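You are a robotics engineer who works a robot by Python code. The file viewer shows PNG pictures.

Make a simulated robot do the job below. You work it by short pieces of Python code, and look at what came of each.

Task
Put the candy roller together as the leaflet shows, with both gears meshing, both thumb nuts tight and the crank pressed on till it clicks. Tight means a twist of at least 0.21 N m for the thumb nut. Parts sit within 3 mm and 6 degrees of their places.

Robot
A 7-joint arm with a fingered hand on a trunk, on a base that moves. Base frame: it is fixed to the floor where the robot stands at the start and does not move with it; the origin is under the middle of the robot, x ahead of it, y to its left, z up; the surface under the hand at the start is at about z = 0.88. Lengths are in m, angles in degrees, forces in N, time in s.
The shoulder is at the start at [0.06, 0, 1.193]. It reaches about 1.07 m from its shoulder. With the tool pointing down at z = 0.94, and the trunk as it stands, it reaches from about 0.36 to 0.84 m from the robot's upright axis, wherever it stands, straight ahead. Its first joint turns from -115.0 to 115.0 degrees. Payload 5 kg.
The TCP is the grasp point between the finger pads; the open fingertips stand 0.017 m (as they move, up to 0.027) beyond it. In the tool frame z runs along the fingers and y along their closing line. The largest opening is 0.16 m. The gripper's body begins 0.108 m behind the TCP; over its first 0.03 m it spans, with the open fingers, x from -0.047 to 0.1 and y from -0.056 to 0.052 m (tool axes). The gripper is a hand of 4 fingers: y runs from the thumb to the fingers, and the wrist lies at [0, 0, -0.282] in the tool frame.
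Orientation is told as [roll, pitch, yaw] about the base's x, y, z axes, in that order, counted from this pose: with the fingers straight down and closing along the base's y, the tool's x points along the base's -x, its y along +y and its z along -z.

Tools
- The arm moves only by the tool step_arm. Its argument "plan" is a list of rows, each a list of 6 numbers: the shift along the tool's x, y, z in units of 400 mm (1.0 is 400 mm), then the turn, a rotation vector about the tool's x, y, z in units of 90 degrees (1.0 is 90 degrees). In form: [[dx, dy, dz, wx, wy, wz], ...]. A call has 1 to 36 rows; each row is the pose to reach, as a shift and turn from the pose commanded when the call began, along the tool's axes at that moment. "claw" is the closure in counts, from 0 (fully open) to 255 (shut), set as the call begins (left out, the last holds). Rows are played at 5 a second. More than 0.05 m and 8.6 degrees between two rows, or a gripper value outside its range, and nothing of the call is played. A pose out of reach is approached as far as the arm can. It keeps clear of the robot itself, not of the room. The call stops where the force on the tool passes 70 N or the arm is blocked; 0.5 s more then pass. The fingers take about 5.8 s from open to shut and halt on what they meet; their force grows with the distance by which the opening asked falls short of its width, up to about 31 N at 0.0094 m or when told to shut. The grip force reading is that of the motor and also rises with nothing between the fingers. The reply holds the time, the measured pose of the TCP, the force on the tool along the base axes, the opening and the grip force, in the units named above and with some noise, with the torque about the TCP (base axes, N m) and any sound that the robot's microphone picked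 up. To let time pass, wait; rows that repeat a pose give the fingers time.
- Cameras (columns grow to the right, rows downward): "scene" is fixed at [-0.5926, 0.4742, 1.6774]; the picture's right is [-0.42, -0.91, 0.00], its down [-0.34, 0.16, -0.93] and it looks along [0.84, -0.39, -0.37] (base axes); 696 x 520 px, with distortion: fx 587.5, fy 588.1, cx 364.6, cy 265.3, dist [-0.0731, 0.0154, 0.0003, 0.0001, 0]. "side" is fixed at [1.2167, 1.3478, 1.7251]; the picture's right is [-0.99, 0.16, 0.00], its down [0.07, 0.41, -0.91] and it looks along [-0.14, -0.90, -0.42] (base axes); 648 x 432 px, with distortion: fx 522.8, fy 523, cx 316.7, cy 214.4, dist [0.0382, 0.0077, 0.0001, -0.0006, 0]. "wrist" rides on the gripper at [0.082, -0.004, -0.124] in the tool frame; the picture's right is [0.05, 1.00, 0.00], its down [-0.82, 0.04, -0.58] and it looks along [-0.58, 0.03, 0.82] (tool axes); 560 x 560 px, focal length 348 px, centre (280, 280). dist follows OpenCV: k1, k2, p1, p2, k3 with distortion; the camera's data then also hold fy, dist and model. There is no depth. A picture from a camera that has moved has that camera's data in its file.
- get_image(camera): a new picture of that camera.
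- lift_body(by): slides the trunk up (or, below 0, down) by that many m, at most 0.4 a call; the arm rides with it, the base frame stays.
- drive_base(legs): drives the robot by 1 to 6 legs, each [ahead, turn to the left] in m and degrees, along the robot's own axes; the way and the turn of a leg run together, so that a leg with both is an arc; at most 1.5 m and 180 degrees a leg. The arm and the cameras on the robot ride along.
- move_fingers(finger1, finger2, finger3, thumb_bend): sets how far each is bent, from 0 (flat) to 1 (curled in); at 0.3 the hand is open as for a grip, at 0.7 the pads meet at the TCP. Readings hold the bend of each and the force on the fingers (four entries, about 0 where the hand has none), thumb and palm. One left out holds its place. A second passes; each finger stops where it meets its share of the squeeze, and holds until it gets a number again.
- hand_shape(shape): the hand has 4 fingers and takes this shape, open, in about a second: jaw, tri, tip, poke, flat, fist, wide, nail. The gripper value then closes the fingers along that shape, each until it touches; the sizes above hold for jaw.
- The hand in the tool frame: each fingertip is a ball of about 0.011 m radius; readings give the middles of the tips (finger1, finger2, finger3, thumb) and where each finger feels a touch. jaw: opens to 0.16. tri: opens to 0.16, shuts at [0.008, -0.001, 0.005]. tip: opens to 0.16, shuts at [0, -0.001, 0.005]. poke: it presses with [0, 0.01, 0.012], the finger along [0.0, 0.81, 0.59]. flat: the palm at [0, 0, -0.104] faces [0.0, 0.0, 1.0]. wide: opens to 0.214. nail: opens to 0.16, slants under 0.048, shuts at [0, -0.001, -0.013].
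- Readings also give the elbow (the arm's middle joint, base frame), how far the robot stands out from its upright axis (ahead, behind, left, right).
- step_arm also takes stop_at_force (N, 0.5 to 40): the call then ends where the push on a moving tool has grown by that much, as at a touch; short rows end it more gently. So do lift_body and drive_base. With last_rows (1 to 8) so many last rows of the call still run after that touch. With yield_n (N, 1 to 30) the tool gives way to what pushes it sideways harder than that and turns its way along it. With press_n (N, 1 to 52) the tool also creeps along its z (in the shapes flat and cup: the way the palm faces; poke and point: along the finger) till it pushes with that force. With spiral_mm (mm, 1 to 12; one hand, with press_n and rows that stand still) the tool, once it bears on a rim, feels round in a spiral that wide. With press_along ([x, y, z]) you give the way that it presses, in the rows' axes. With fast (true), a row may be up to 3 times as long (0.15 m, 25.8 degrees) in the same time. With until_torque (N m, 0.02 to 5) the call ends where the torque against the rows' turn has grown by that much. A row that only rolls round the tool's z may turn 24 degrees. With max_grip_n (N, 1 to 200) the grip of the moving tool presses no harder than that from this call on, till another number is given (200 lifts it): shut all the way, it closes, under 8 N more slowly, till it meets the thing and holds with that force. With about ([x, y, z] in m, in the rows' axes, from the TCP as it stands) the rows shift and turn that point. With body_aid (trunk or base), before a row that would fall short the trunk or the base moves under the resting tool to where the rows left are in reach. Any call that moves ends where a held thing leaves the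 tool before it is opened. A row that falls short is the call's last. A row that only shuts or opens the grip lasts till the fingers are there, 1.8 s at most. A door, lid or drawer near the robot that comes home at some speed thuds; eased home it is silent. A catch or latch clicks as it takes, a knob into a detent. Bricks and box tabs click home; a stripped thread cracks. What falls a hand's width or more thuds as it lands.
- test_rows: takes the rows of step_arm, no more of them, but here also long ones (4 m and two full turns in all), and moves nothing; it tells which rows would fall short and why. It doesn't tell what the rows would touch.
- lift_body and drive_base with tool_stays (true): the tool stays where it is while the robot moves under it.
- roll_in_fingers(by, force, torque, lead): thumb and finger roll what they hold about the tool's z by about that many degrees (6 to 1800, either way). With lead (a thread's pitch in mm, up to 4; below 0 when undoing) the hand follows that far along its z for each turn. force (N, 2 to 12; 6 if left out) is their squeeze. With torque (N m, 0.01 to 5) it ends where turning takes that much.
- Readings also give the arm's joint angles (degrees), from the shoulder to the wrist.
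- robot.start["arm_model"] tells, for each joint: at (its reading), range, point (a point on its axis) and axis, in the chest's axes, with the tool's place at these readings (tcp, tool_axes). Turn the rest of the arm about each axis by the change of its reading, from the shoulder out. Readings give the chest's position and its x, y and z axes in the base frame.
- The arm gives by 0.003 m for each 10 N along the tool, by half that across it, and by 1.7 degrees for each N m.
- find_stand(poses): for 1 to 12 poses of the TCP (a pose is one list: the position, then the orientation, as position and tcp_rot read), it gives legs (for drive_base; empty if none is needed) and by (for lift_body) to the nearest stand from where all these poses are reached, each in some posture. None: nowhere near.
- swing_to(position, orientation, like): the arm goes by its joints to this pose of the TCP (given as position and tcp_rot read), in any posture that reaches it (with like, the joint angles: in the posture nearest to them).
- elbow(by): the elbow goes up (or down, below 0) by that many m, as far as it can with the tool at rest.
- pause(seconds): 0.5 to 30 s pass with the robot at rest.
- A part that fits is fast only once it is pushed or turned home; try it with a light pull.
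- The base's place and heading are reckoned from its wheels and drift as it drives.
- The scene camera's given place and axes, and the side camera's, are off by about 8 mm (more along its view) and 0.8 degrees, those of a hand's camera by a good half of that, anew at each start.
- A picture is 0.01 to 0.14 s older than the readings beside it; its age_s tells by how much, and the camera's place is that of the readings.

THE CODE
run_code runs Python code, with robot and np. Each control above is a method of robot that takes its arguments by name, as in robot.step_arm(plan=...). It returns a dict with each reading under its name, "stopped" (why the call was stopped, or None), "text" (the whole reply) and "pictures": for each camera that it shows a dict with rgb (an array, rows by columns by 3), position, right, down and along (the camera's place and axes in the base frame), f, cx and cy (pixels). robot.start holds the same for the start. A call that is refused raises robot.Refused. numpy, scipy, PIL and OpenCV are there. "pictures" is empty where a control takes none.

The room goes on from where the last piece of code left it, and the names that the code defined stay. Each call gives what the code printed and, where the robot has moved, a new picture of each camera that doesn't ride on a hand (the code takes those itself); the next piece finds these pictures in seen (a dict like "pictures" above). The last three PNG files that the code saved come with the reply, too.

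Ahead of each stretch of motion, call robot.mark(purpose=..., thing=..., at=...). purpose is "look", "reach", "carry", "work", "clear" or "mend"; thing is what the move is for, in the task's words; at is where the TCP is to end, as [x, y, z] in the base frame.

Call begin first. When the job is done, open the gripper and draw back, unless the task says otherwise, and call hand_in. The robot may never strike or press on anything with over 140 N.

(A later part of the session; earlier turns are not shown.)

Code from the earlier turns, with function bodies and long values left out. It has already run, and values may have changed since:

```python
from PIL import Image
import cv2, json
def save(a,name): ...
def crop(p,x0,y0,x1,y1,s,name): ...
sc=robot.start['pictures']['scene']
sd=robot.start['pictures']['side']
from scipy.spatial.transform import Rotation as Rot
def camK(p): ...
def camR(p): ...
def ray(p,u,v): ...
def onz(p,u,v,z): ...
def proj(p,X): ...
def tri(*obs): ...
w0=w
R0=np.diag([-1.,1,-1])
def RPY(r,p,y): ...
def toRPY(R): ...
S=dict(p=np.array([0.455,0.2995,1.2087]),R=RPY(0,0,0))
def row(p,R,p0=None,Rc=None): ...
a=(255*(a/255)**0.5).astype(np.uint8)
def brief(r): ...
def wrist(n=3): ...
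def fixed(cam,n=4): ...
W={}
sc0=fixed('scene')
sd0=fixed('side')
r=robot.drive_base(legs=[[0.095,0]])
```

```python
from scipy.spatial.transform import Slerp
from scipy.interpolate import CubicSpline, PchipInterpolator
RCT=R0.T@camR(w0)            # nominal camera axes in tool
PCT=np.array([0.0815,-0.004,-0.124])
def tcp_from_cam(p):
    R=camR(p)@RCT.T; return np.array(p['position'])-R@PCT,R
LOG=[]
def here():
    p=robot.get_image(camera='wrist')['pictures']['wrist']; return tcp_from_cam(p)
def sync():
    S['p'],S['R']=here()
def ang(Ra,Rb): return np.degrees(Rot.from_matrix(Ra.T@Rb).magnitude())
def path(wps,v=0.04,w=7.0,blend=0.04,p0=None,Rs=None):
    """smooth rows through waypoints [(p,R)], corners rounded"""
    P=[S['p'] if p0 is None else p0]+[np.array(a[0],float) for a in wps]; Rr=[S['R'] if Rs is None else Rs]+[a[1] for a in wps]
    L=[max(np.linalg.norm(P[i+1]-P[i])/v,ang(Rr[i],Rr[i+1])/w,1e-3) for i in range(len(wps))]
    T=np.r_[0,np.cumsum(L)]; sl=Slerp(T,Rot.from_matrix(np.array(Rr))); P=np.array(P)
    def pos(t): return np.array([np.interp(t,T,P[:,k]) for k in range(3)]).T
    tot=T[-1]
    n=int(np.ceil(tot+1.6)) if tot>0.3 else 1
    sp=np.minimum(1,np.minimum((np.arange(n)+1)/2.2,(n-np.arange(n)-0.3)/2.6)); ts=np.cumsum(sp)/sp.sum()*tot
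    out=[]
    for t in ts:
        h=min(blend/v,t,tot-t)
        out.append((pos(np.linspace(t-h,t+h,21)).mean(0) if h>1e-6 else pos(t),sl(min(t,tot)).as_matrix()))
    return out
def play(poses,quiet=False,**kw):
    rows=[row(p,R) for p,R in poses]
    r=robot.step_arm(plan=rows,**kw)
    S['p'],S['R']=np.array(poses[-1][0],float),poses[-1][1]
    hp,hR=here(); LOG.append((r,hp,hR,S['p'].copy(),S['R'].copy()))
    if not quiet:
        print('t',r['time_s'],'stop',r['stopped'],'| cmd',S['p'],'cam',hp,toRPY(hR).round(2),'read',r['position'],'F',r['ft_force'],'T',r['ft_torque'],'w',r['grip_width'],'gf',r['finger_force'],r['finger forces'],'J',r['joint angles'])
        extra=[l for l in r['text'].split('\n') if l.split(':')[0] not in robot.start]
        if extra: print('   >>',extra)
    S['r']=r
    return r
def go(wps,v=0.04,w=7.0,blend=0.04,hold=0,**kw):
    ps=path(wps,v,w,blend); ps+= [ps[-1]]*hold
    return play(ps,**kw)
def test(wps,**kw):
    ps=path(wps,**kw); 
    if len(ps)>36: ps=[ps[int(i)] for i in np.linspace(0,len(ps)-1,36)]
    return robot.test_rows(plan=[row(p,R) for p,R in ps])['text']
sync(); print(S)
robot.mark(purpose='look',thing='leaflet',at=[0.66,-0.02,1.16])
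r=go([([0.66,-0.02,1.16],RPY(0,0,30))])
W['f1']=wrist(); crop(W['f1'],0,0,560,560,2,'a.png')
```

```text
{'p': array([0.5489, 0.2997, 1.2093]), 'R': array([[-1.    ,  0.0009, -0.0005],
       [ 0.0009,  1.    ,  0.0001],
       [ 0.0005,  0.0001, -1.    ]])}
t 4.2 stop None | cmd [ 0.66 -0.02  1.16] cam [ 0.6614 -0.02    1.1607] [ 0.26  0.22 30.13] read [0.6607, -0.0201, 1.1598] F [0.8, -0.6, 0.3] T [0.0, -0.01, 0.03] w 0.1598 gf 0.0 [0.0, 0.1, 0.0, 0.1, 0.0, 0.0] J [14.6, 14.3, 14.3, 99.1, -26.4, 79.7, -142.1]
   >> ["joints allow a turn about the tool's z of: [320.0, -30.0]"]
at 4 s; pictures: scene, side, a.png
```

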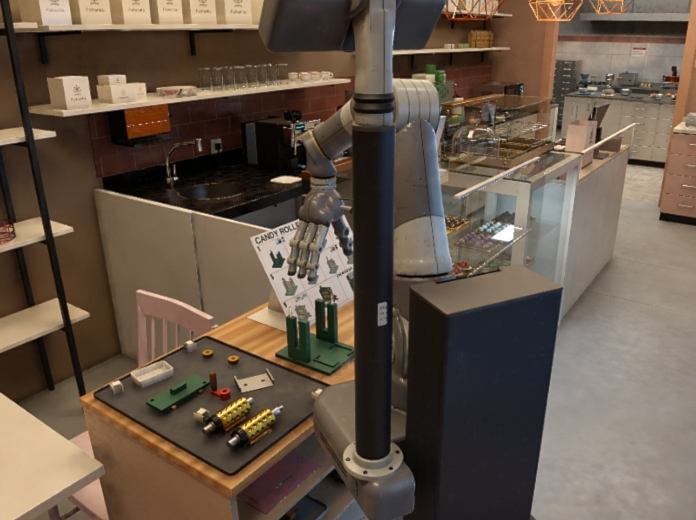

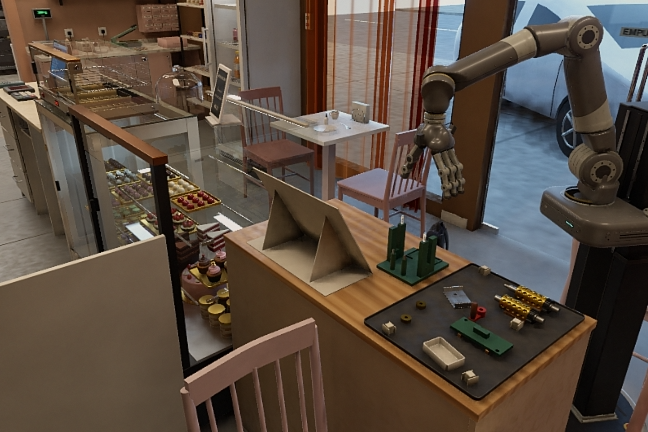

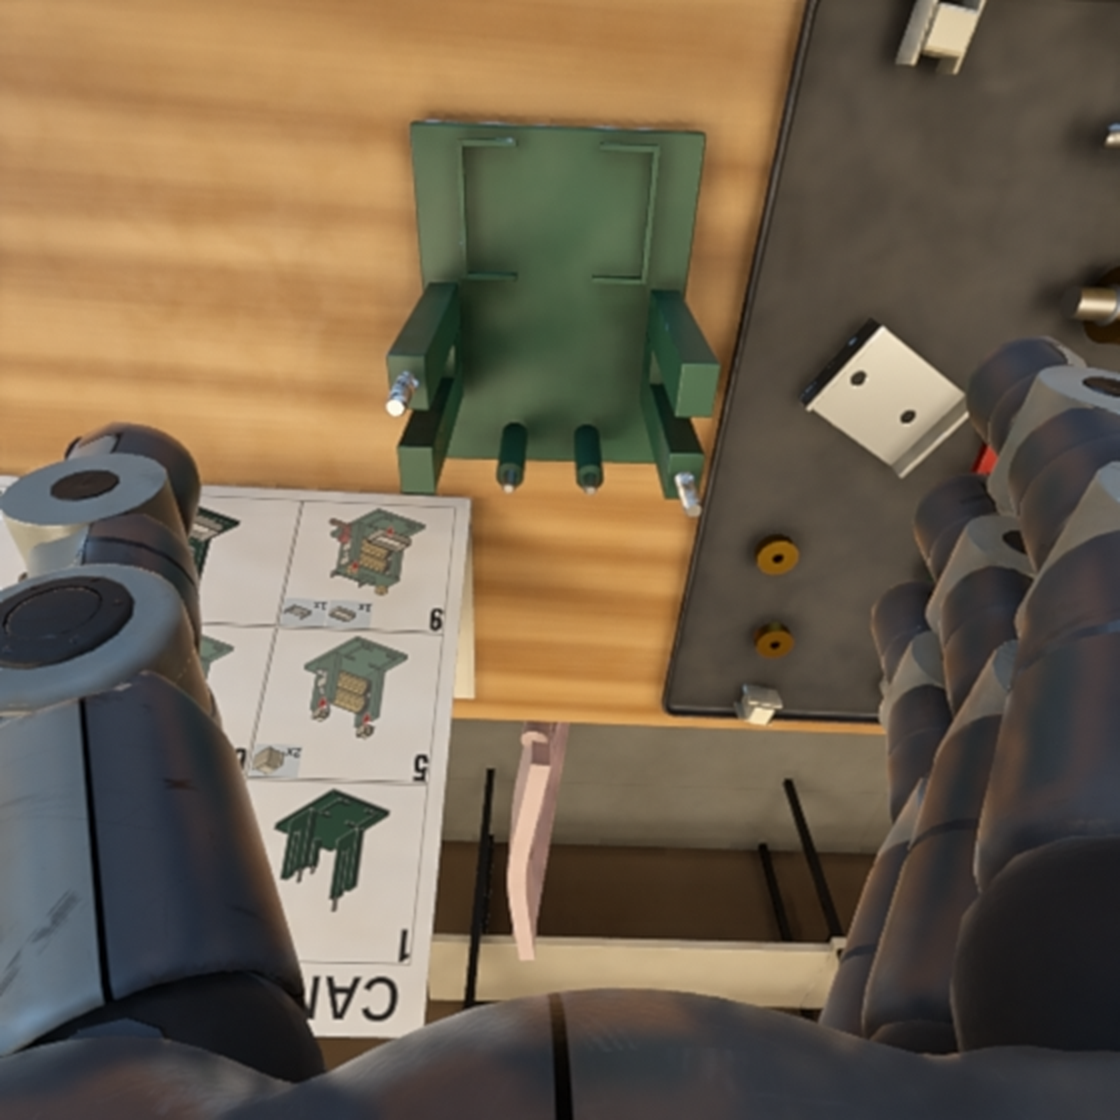

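```python
f1=W['f1']
TL,e=tri((sc,250,238),(sd,338,208),(f1,211,519)); print(TL,e)
BL=onz(f1,235.5,249,0.885); print(BL)
ex=np.array([np.cos(np.radians(30)),np.sin(np.radians(30)),0]); ey=np.array([-ex[1],ex[0],0]); ez=np.array([0,0,1.])
TR=TL-0.413*ey; BR=BL-0.413*ey; C=(TL+BR)/2; up=(TL-BL)/np.linalg.norm(TL-BL); nrm=np.cross(-ey,up); print(C,nrm)
def fakecam(p,R):
    M=R@RCT; return dict(position=np.array(p)+R@PCT,right=M[:,0],down=M[:,1],along=M[:,2],f=347.5,cx=280.,cy=280.)
for pit,d,upo in [(-35,0.29,0.0),(-30,0.29,0.03),(-28,0.28,0.05),(-24,0.28,0.07)]:
    R=RPY(0,pit,28); cp=C+d*nrm+upo*up-0.005*ey; p=cp-R@PCT
    print(pit,p,(p-C)@nrm,proj(fakecam(p,R),[BL,BR,TL-0.035*up,TR-0.035*up]).round().tolist(),test([(p,R)]))
```

```text
[0.9564 0.0956 1.1434] [0.0099, 0.0106, 0.0052]
[0.8176 0.0139 0.885 ]
[ 0.9902 -0.1241  1.0142] [-0.7349 -0.4243  0.529 ]
-35 [ 0.8995 -0.1832  1.1128] 0.14393344091061128 [[582.0, -2.0], [11.0, -18.0], [518.0, 348.0], [53.0, 333.0]] every row is in reach
fingertips at the last pose, as now bent (base frame): [[0.84, -0.113, 1.091], [0.861, -0.102, 1.108], [0.883, -0.09, 1.125], [0.946, -0.263, 1.109]]
-30 [ 0.9085 -0.1777  1.1265] 0.14218409630078158 [[565.0, 3.0], [23.0, -12.0], [525.0, 345.0], [45.0, 332.0]] every row is in reach
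fingertips at the last pose, as now bent (base frame): [[0.847, -0.109, 1.106], [0.87, -0.096, 1.121], [0.893, -0.084, 1.136], [0.955, -0.257, 1.123]]
-28 [ 0.9228 -0.1692  1.1336] 0.13179881299883983 [[569.0, -15.0], [19.0, -29.0], [537.0, 338.0], [34.0, 324.0]] every row is in reach
fingertips at the last pose, as now bent (base frame): [[0.861, -0.1, 1.114], [0.884, -0.088, 1.128], [0.907, -0.076, 1.142], [0.969, -0.249, 1.13]]
-24 [ 0.9273 -0.1663  1.1416] 0.1315693527525247 [[552.0, -1.0], [31.0, -14.0], [540.0, 338.0], [29.0, 325.0]] every row is in reach
fingertips at the last pose, as now bent (base frame): [[0.864, -0.098, 1.124], [0.888, -0.085, 1.136], [0.912, -0.072, 1.148], [0.973, -0.246, 1.138]]
at 4 s; pictures: scene, side
```

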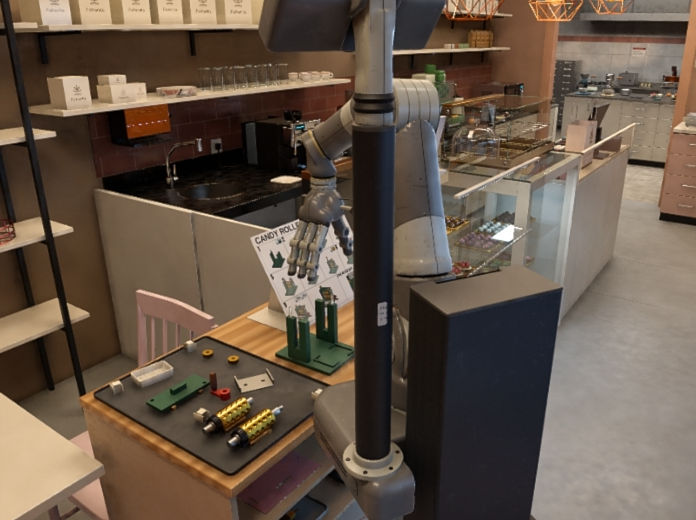

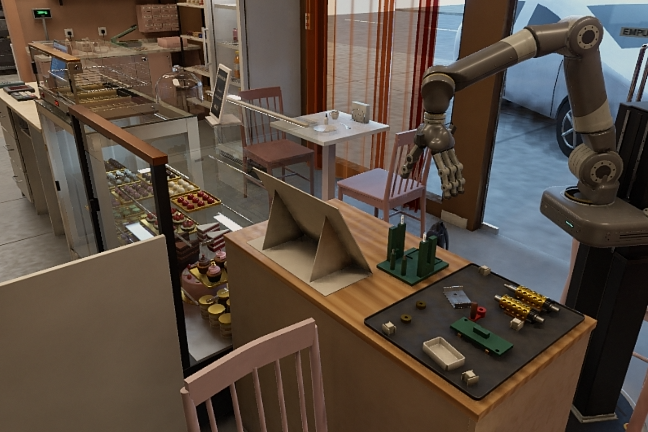

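```python
R=RPY(0,-29,28); cp=C+0.28*nrm+0.025*up-0.058*ey; p=cp-R@PCT
robot.mark(purpose='look',thing='leaflet',at=p.tolist())
r=go([(p,R)])
W['l1']=wrist(6); a=W['l1']['rgb'][::-1,::-1]
crop(a,0,130,560,560,2.4,'a.png')
```

```text
t 7.0 stop None | cmd [ 0.939  -0.2212  1.1146] cam [ 0.9418 -0.2213  1.1141] [  0.05 -29.01  28.11] read [0.9416, -0.2221, 1.1123] F [0.7, 0.5, -0.3] T [0.0, -0.01, 0.01] w 0.1598 gf 0.1 [0.0, 0.0, 0.0, 0.0, 0.0, 0.0] J [30.5, 53.6, 17.5, 48.3, -10.7, 71.4, -163.4]
   >> ["joints allow a turn about the tool's z of: [360.0, -10.0]"]
at 7 s; pictures: scene, side, a.png
```

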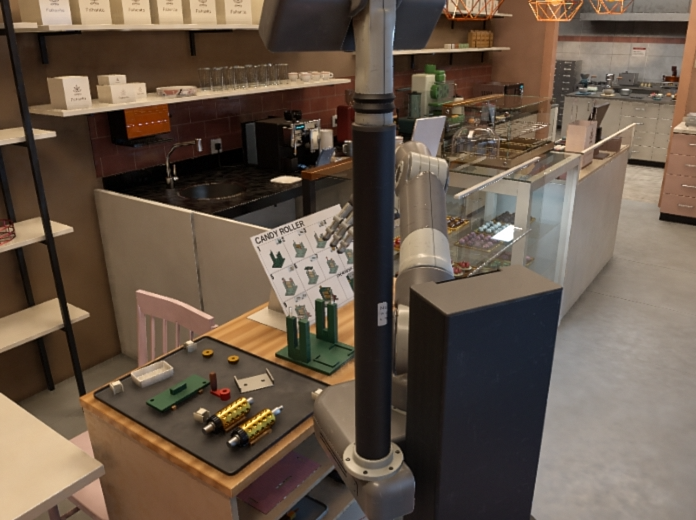

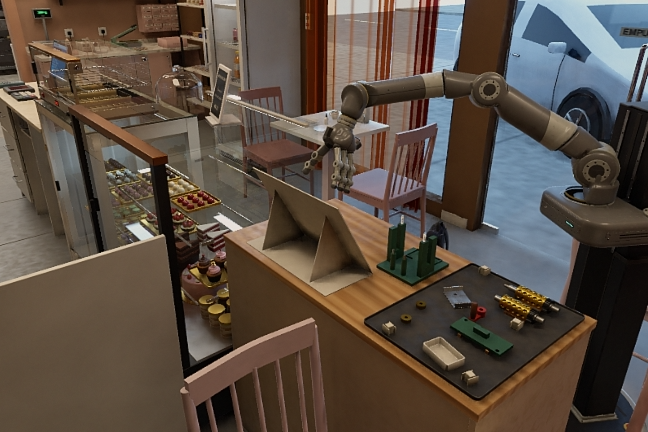

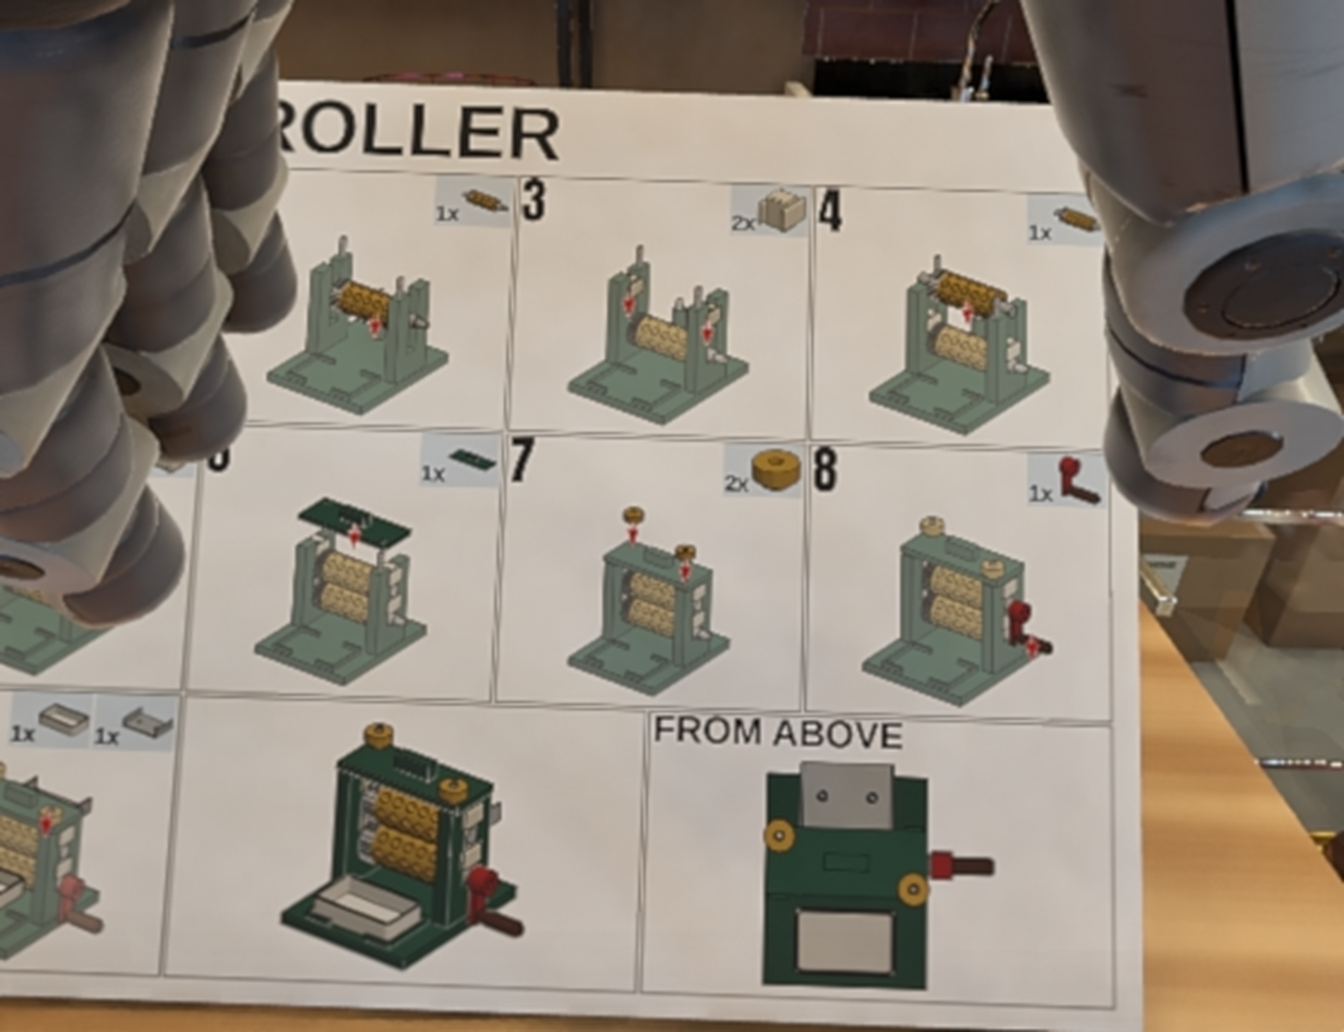

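```python
a=W['l1']['rgb'][::-1,::-1]
crop(a,100,195,340,315,6.5,'a.png'); crop(a,100,420,470,550,4.5,'b.png')
b=W['f1']['rgb'][::-1,::-1]
def up_(a,x0,y0,x1,y1,s): return np.array(Image.fromarray(a[y0:y1,x0:x1]).resize((int((x1-x0)*s),int((y1-y0)*s)),Image.BICUBIC))
save(np.vstack([np.hstack([up_(a,298,198,343,238,16),up_(b,400,160,445,200,16)]),np.hstack([up_(a,345,300,465,440,6),up_(a,0,410,120,550,6)])]),'c.png')
```

```text
at 7 s; pictures: a.png, b.png, c.png
```

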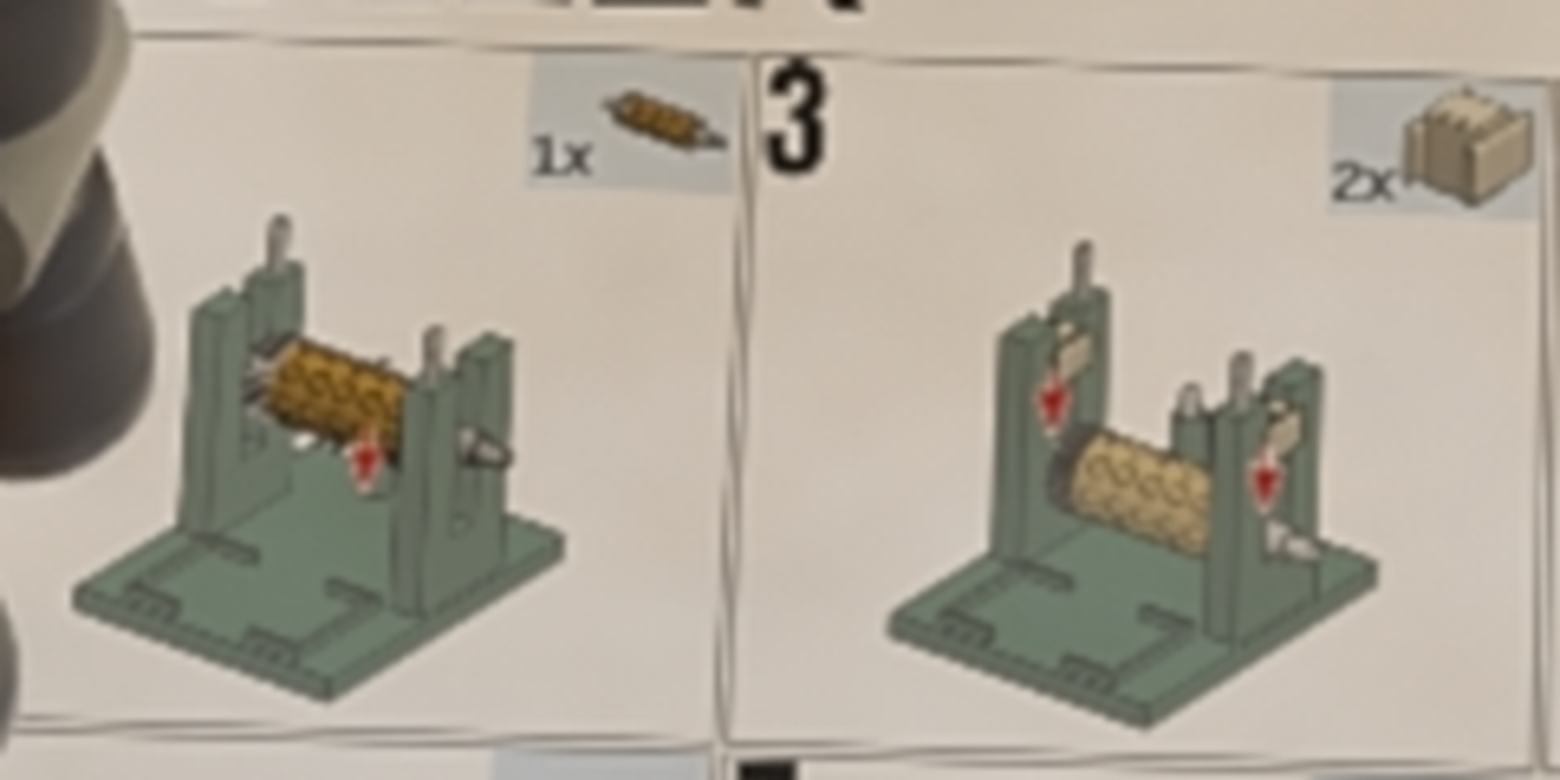

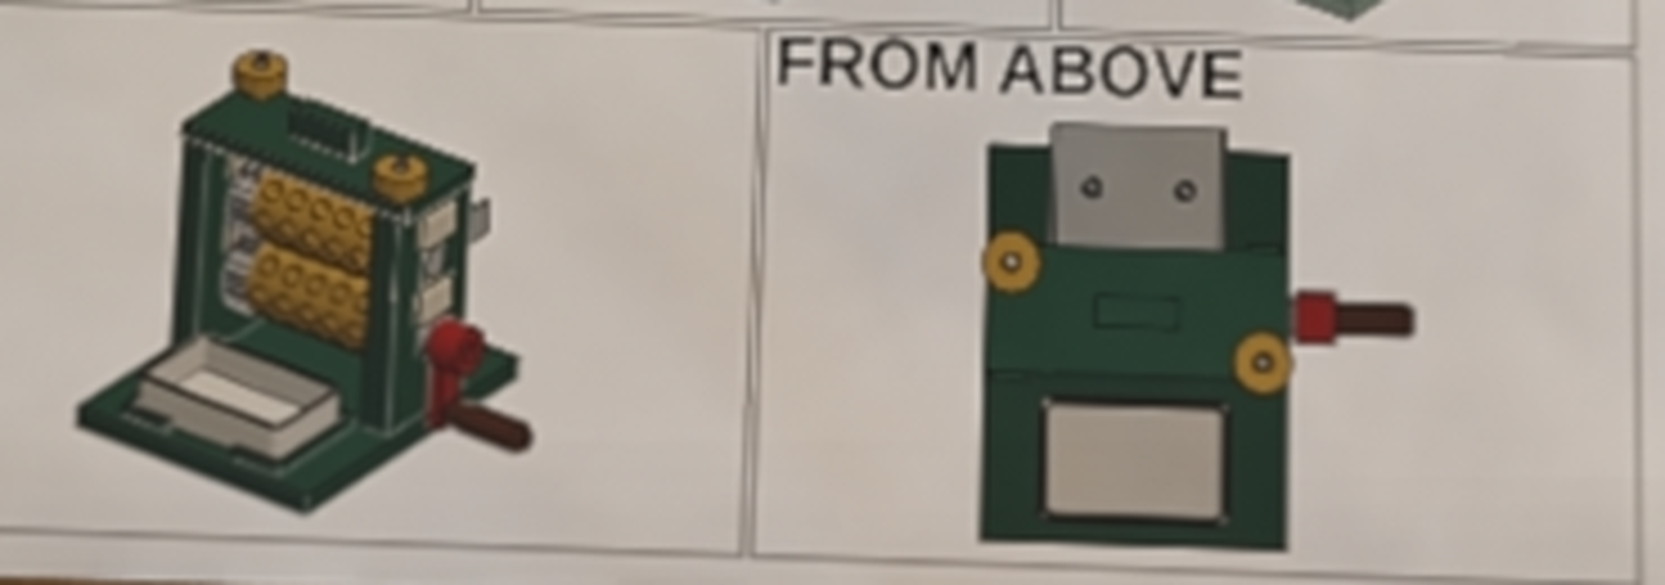

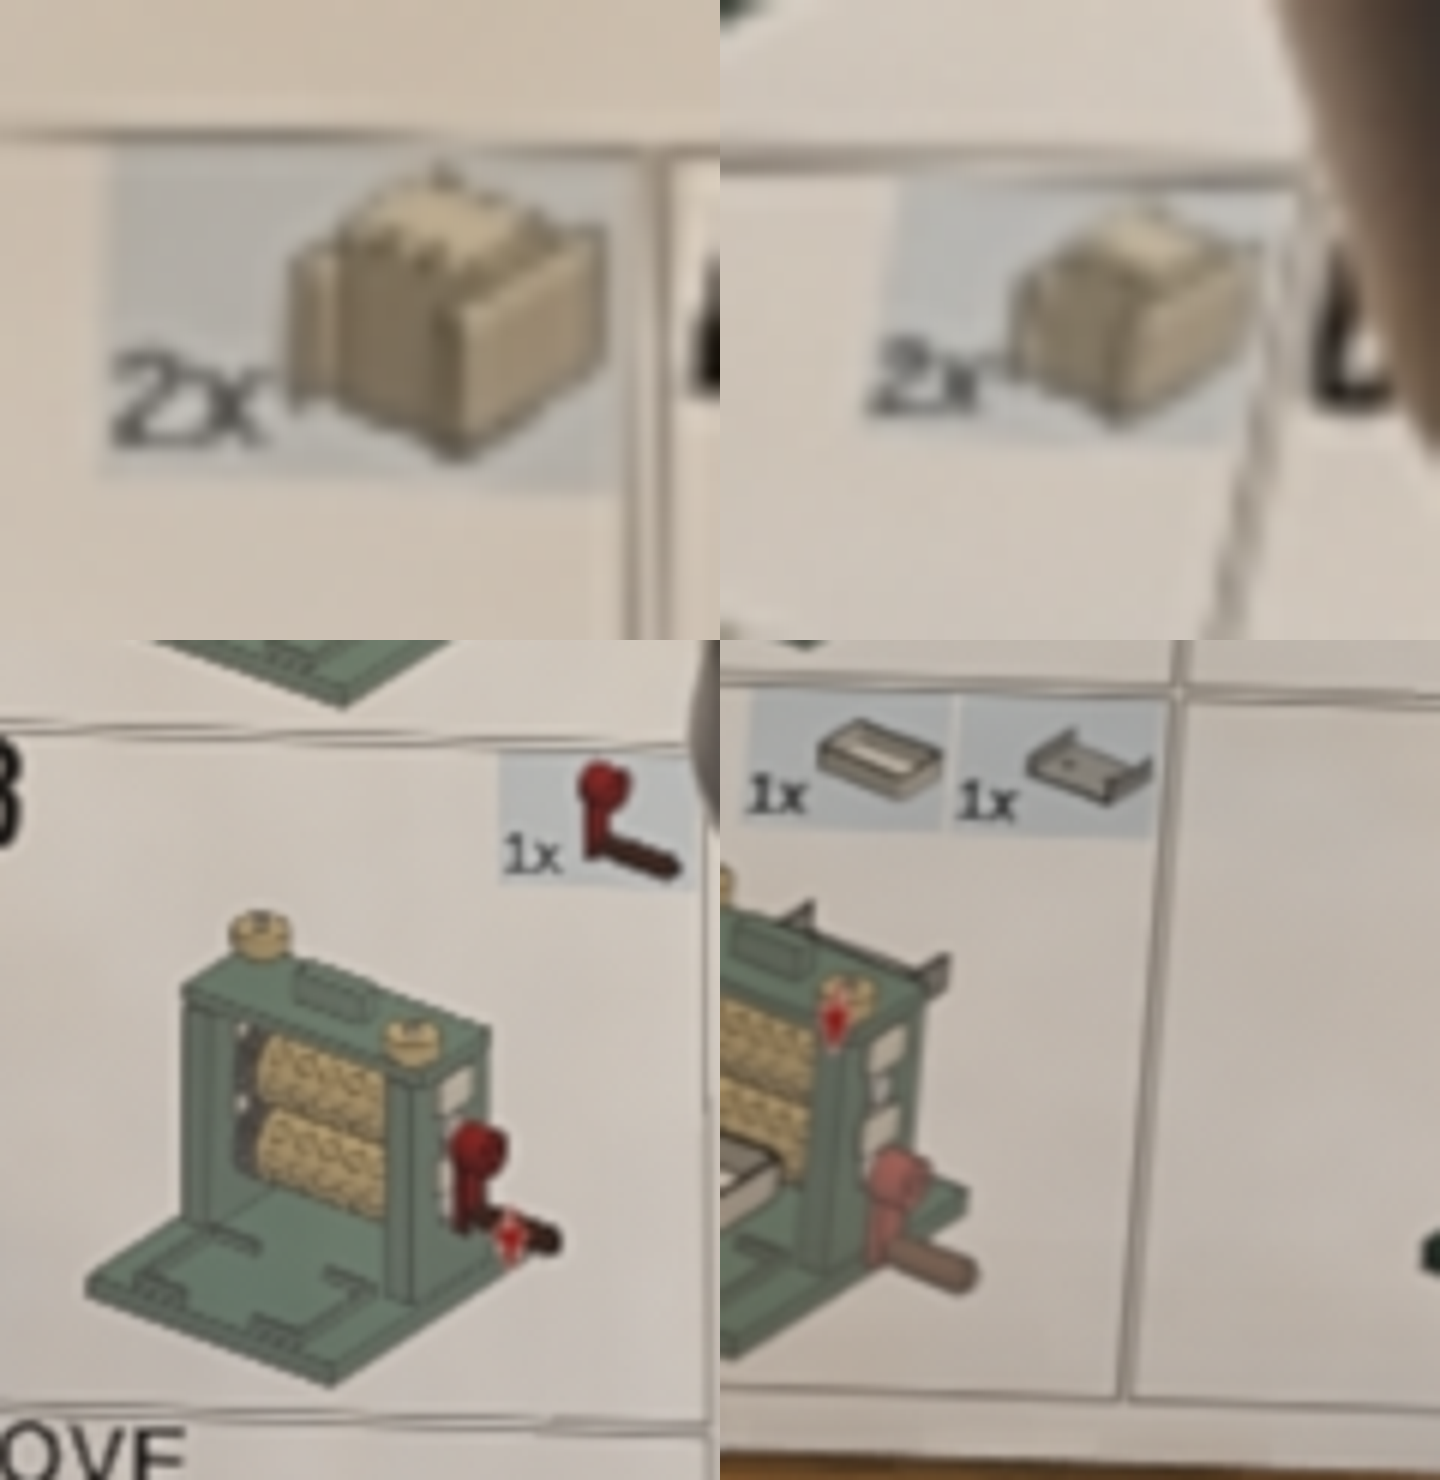

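```python
def rect(img,src,size=700):
    H=cv2.getPerspectiveTransform(np.float32(src),np.float32([[0,0],[size,0],[size,size*0.88],[0,size*0.88]]))
    return cv2.warpPerspective(img,H,(size,int(size*0.88)),flags=cv2.INTER_CUBIC)
a=np.ascontiguousarray(W['l1']['rgb'][::-1,::-1])
p3=rect(a,[(520/2.4,130+176/2.4),(812/2.4,130+185/2.4),(806/2.4,130+440/2.4),(507/2.4,130+431/2.4)])
g=W['f1']['rgb']
p5=rect(g,[(428/2,783/2),(248/2,777/2),(277/2,627/2),(443/2,633/2)])
p9=rect(g,[(443/2,632/2),(277/2,626/2),(302/2,501/2),(455/2,506/2)])
s1=W['s1']['rgb']
r1=np.hstack([up_(s1,35,12,95,72,5.84)[:350,:350],up_(s1,283,68,343,128,5.84)[:350,:350],up_(s1,380,227,440,287,5.84)[:350,:350],up_(s1,242,286,302,346,5.84)[:350,:350]])
q=sd0['rgb']; r2=np.hstack([up_(q,x-14,y-14,x+14,y+14,12.5) for x,y in [(485,270),(517,324),(470,377),(389,328)]])
q=sc0['rgb']; r3=np.hstack([up_(q,x-14,y-14,x+14,y+14,12.5) for x,y in [(319,396),(202,415),(117,387),(190,346)]])
save(np.hstack([p3,p5]),'a.png'); save(np.vstack([r1,r2,r3]),'b.png'); save(p9,'c.png')
```

```text
at 7 s; pictures: a.png, b.png, c.png
```

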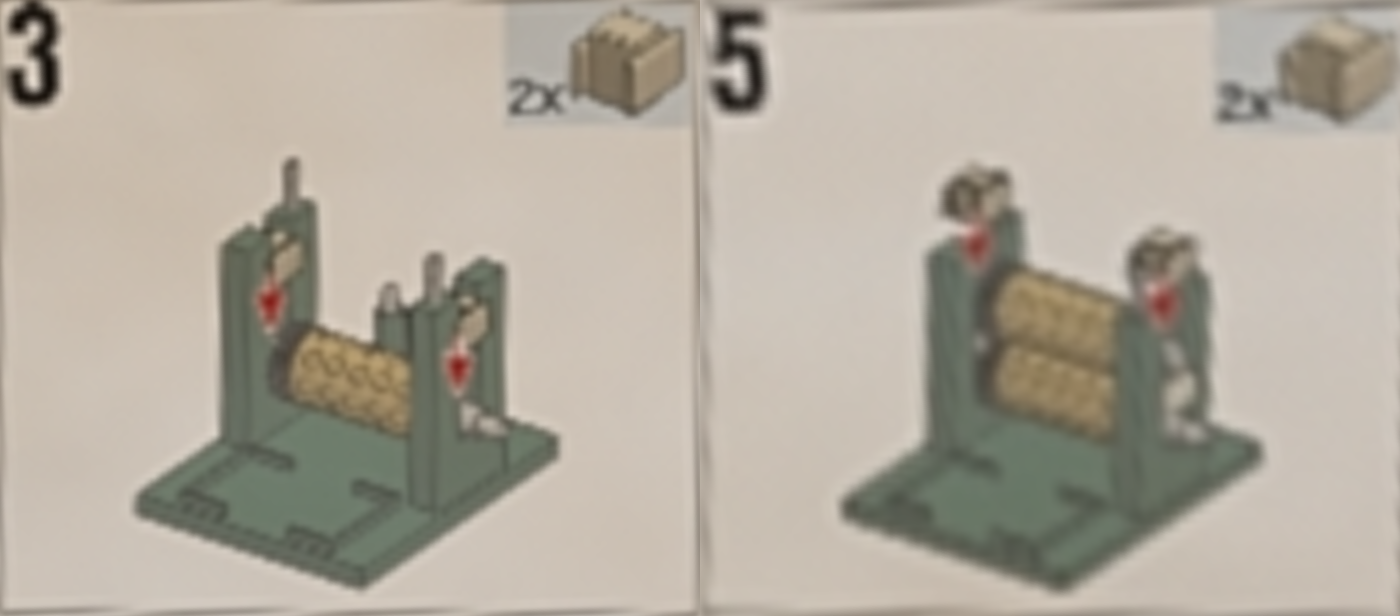

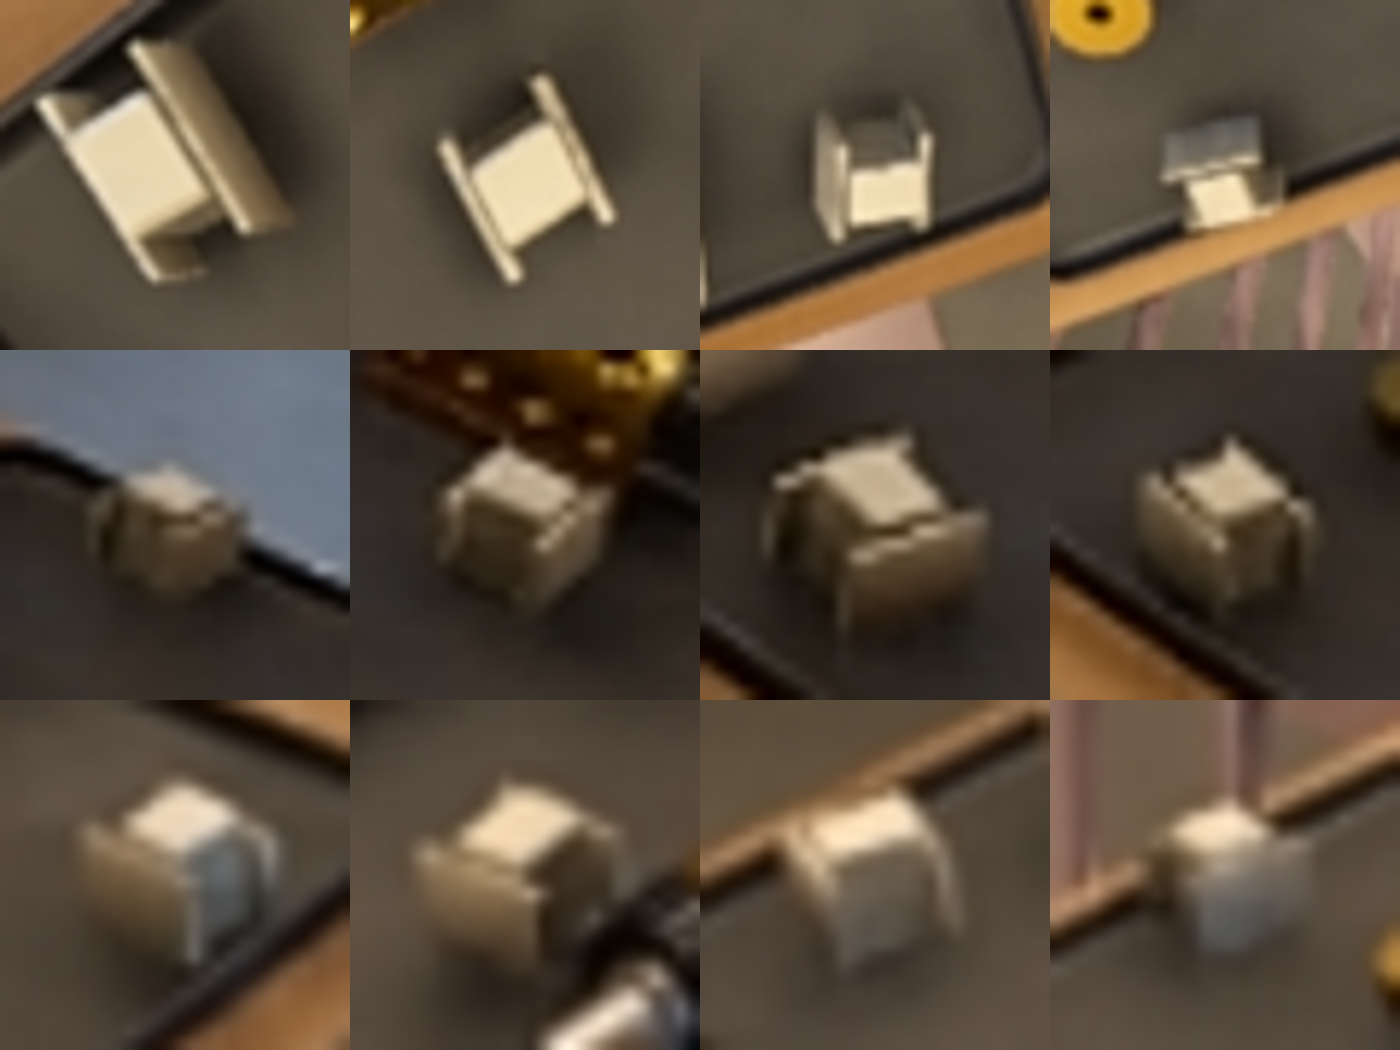

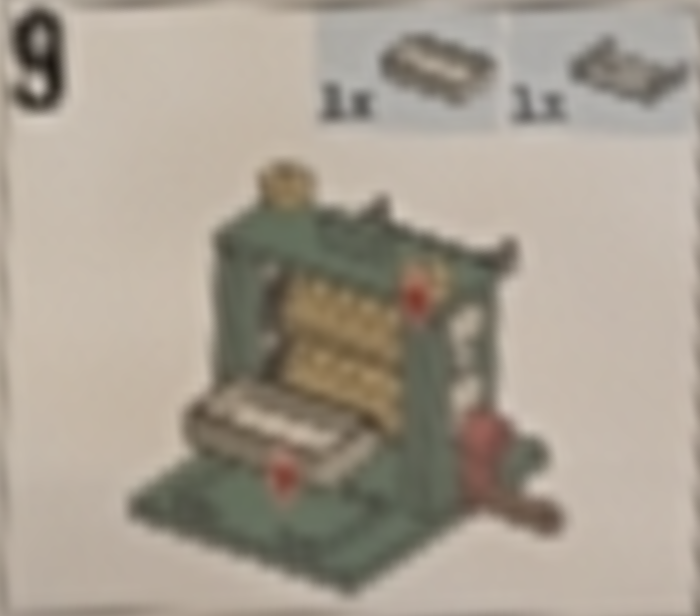

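```python
robot.mark(purpose='reach',thing='lower roller (long shaft)',at=[0.43,0.245,0.91])
r=go([([0.70,0.025,1.12],RPY(0,0,-55))])
W['f2']=wrist(5); crop(W['f2'],0,0,560,560,2,'a.png')
r=go([([0.55,0.15,1.10],RPY(0,0,-58))])
W['f3']=wrist(5); crop(W['f3'],0,0,560,560,2,'b.png')
```

```text
t 10.3 stop None | cmd [0.7   0.025 1.12 ] cam [0.7012 0.0253 1.1208] [  0.12  -0.03 -54.88] read [0.7006, 0.0265, 1.1197] F [-0.7, -0.3, 0.5] T [-0.01, -0.03, 0.01] w 0.1598 gf 0.0 [0.1, 0.1, 0.0, 0.0, 0.1, 0.1] J [-6.7, 21.2, -5.1, 95.1, -18.9, 75.1, -55.2]
   >> ["joints allow a turn about the tool's z of: [330.0, -130.0]"]
t 12.1 stop None | cmd [0.55 0.15 1.1 ] cam [0.551  0.1486 1.1011] [  0.25  -0.07 -57.67] read [0.5506, 0.151, 1.0995] F [0.2, 0.3, -0.3] T [-0.03, 0.01, 0.0] w 0.1598 gf 0.0 [0.1, 0.0, 0.0, 0.0, 0.1, 0.0] J [-19.6, 5.6, 1.2, 119.3, -17.6, 64.3, -28.8]
   >> ["joints allow a turn about the tool's z of: [200.0, -140.0]"]
at 12 s; pictures: scene, side, a.png, b.png
```

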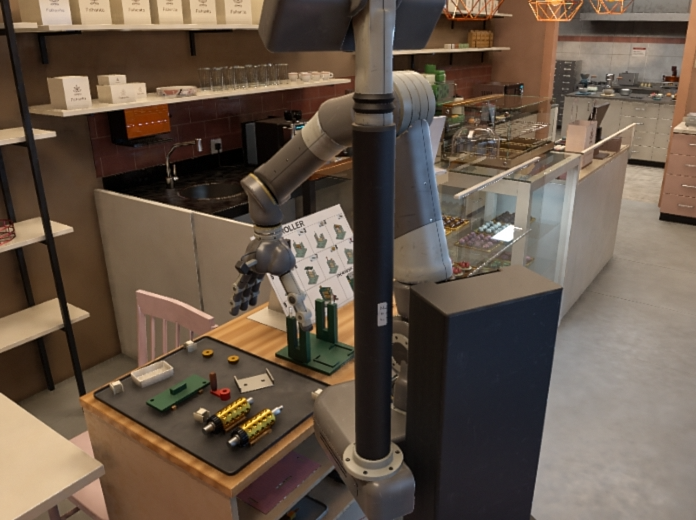

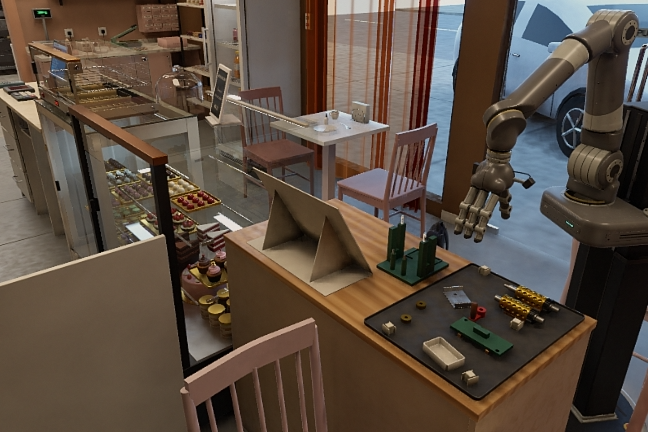

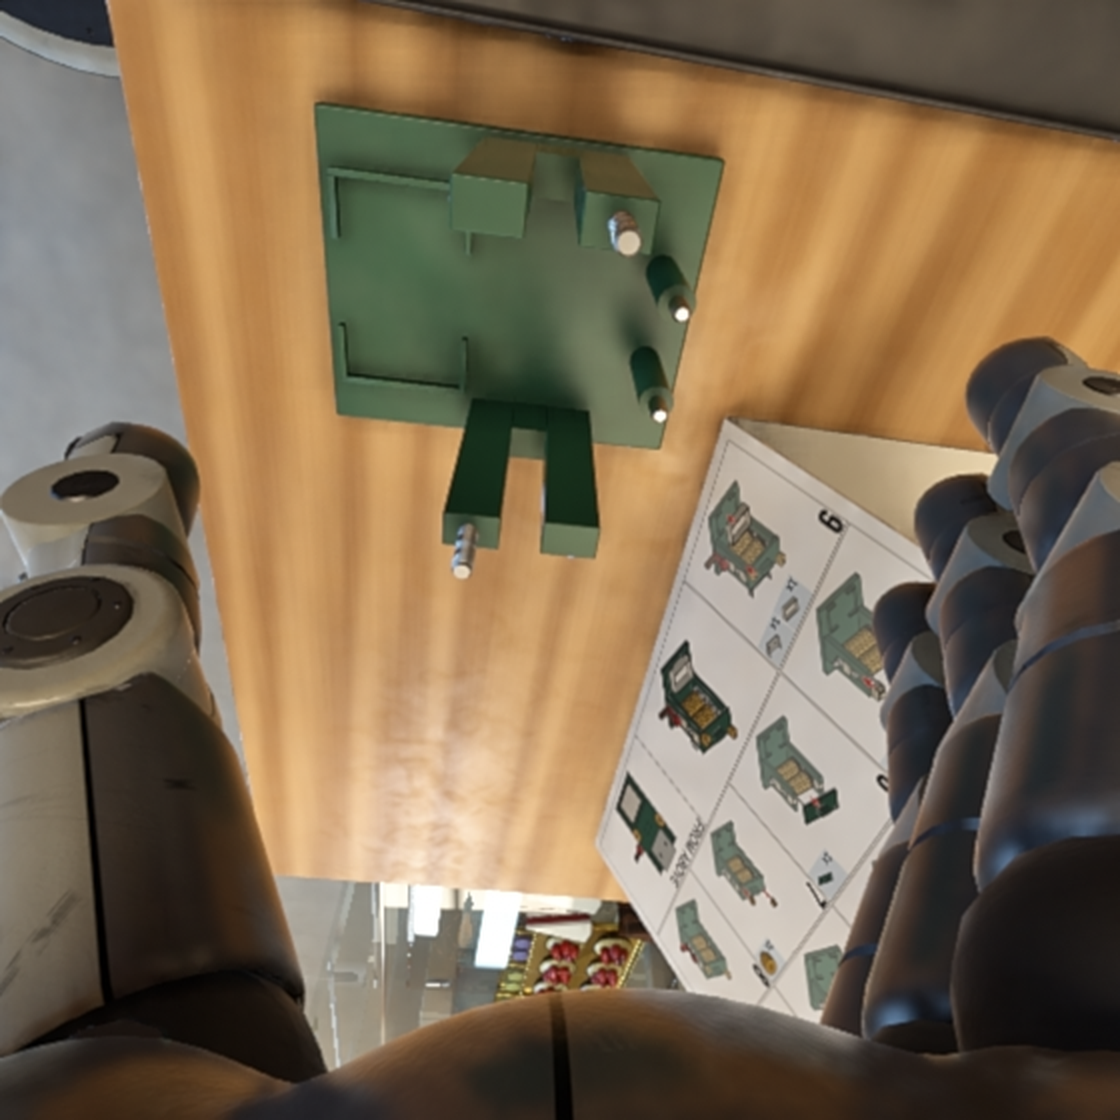

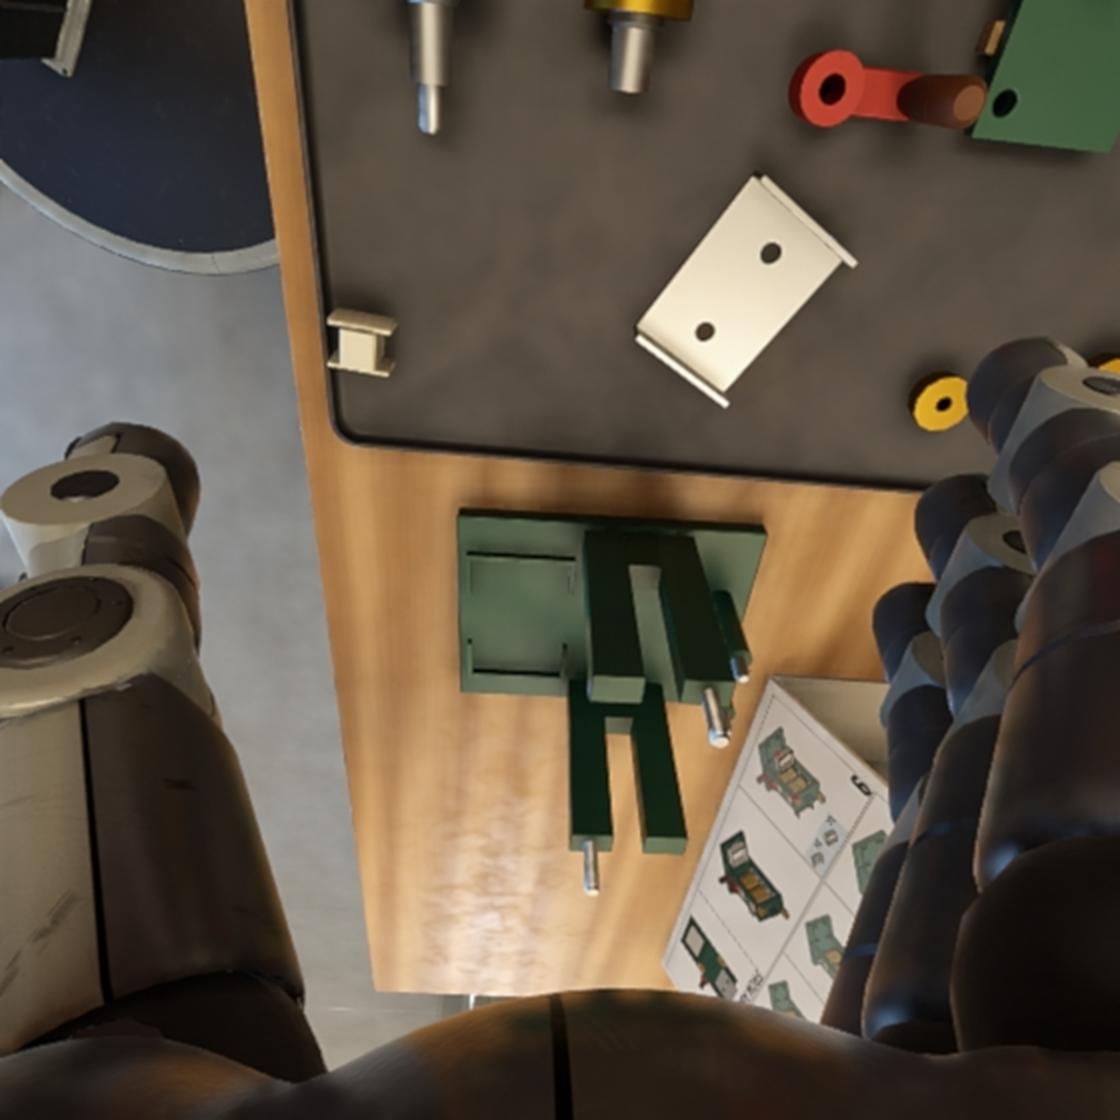

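```python
from PIL import ImageDraw
def zoom(p,x0,y0,x1,y1,s,name=None,gam=1.0,lines=None,pts=None,grid=10):
    a=(p['rgb'] if isinstance(p,dict) else p)
    x0=max(x0,0);y0=max(y0,0);x1=min(x1,a.shape[1]);y1=min(y1,a.shape[0])
    a=(255*(a[y0:y1,x0:x1]/255.)**gam).astype(np.uint8)
    im=Image.fromarray(a).resize((int((x1-x0)*s),int((y1-y0)*s)),Image.BICUBIC); d=ImageDraw.Draw(im)
    # coordinates: pixel corner convention (pixel i covers i..i+1)
    if grid:
        for x in range((x0//grid+1)*grid,x1,grid): d.line([((x-x0)*s,0),((x-x0)*s,8)],fill=(255,255,0)); d.text(((x-x0)*s-8,9),str(x),fill=(255,255,0))
        for y in range((y0//grid+1)*grid,y1,grid): d.line([(0,(y-y0)*s),(8,(y-y0)*s)],fill=(255,255,0)); d.text((10,(y-y0)*s-5),str(y),fill=(255,255,0))
    for L in (lines or []):
        q=(proj(p,L)-[x0,y0])*s; d.line([tuple(x) for x in q],fill=(255,0,255))
    if pts is not None:
        for q in (proj(p,pts)-[x0,y0])*s: d.line([(q[0]-5,q[1]),(q[0]+5,q[1])],fill=(0,255,255)); d.line([(q[0],q[1]-5),(q[0],q[1]+5)],fill=(0,255,255))
    if name: im.save(name)
    return np.array(im)
zoom(W['f1'],180,50,380,270,6,'a.png',0.6); zoom(W['f2'],150,40,370,300,5,'b.png',0.6); zoom(W['f3'],220,240,400,460,6,'c.png',0.6)
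```

```text
at 12 s; pictures: a.png, b.png, c.png
```

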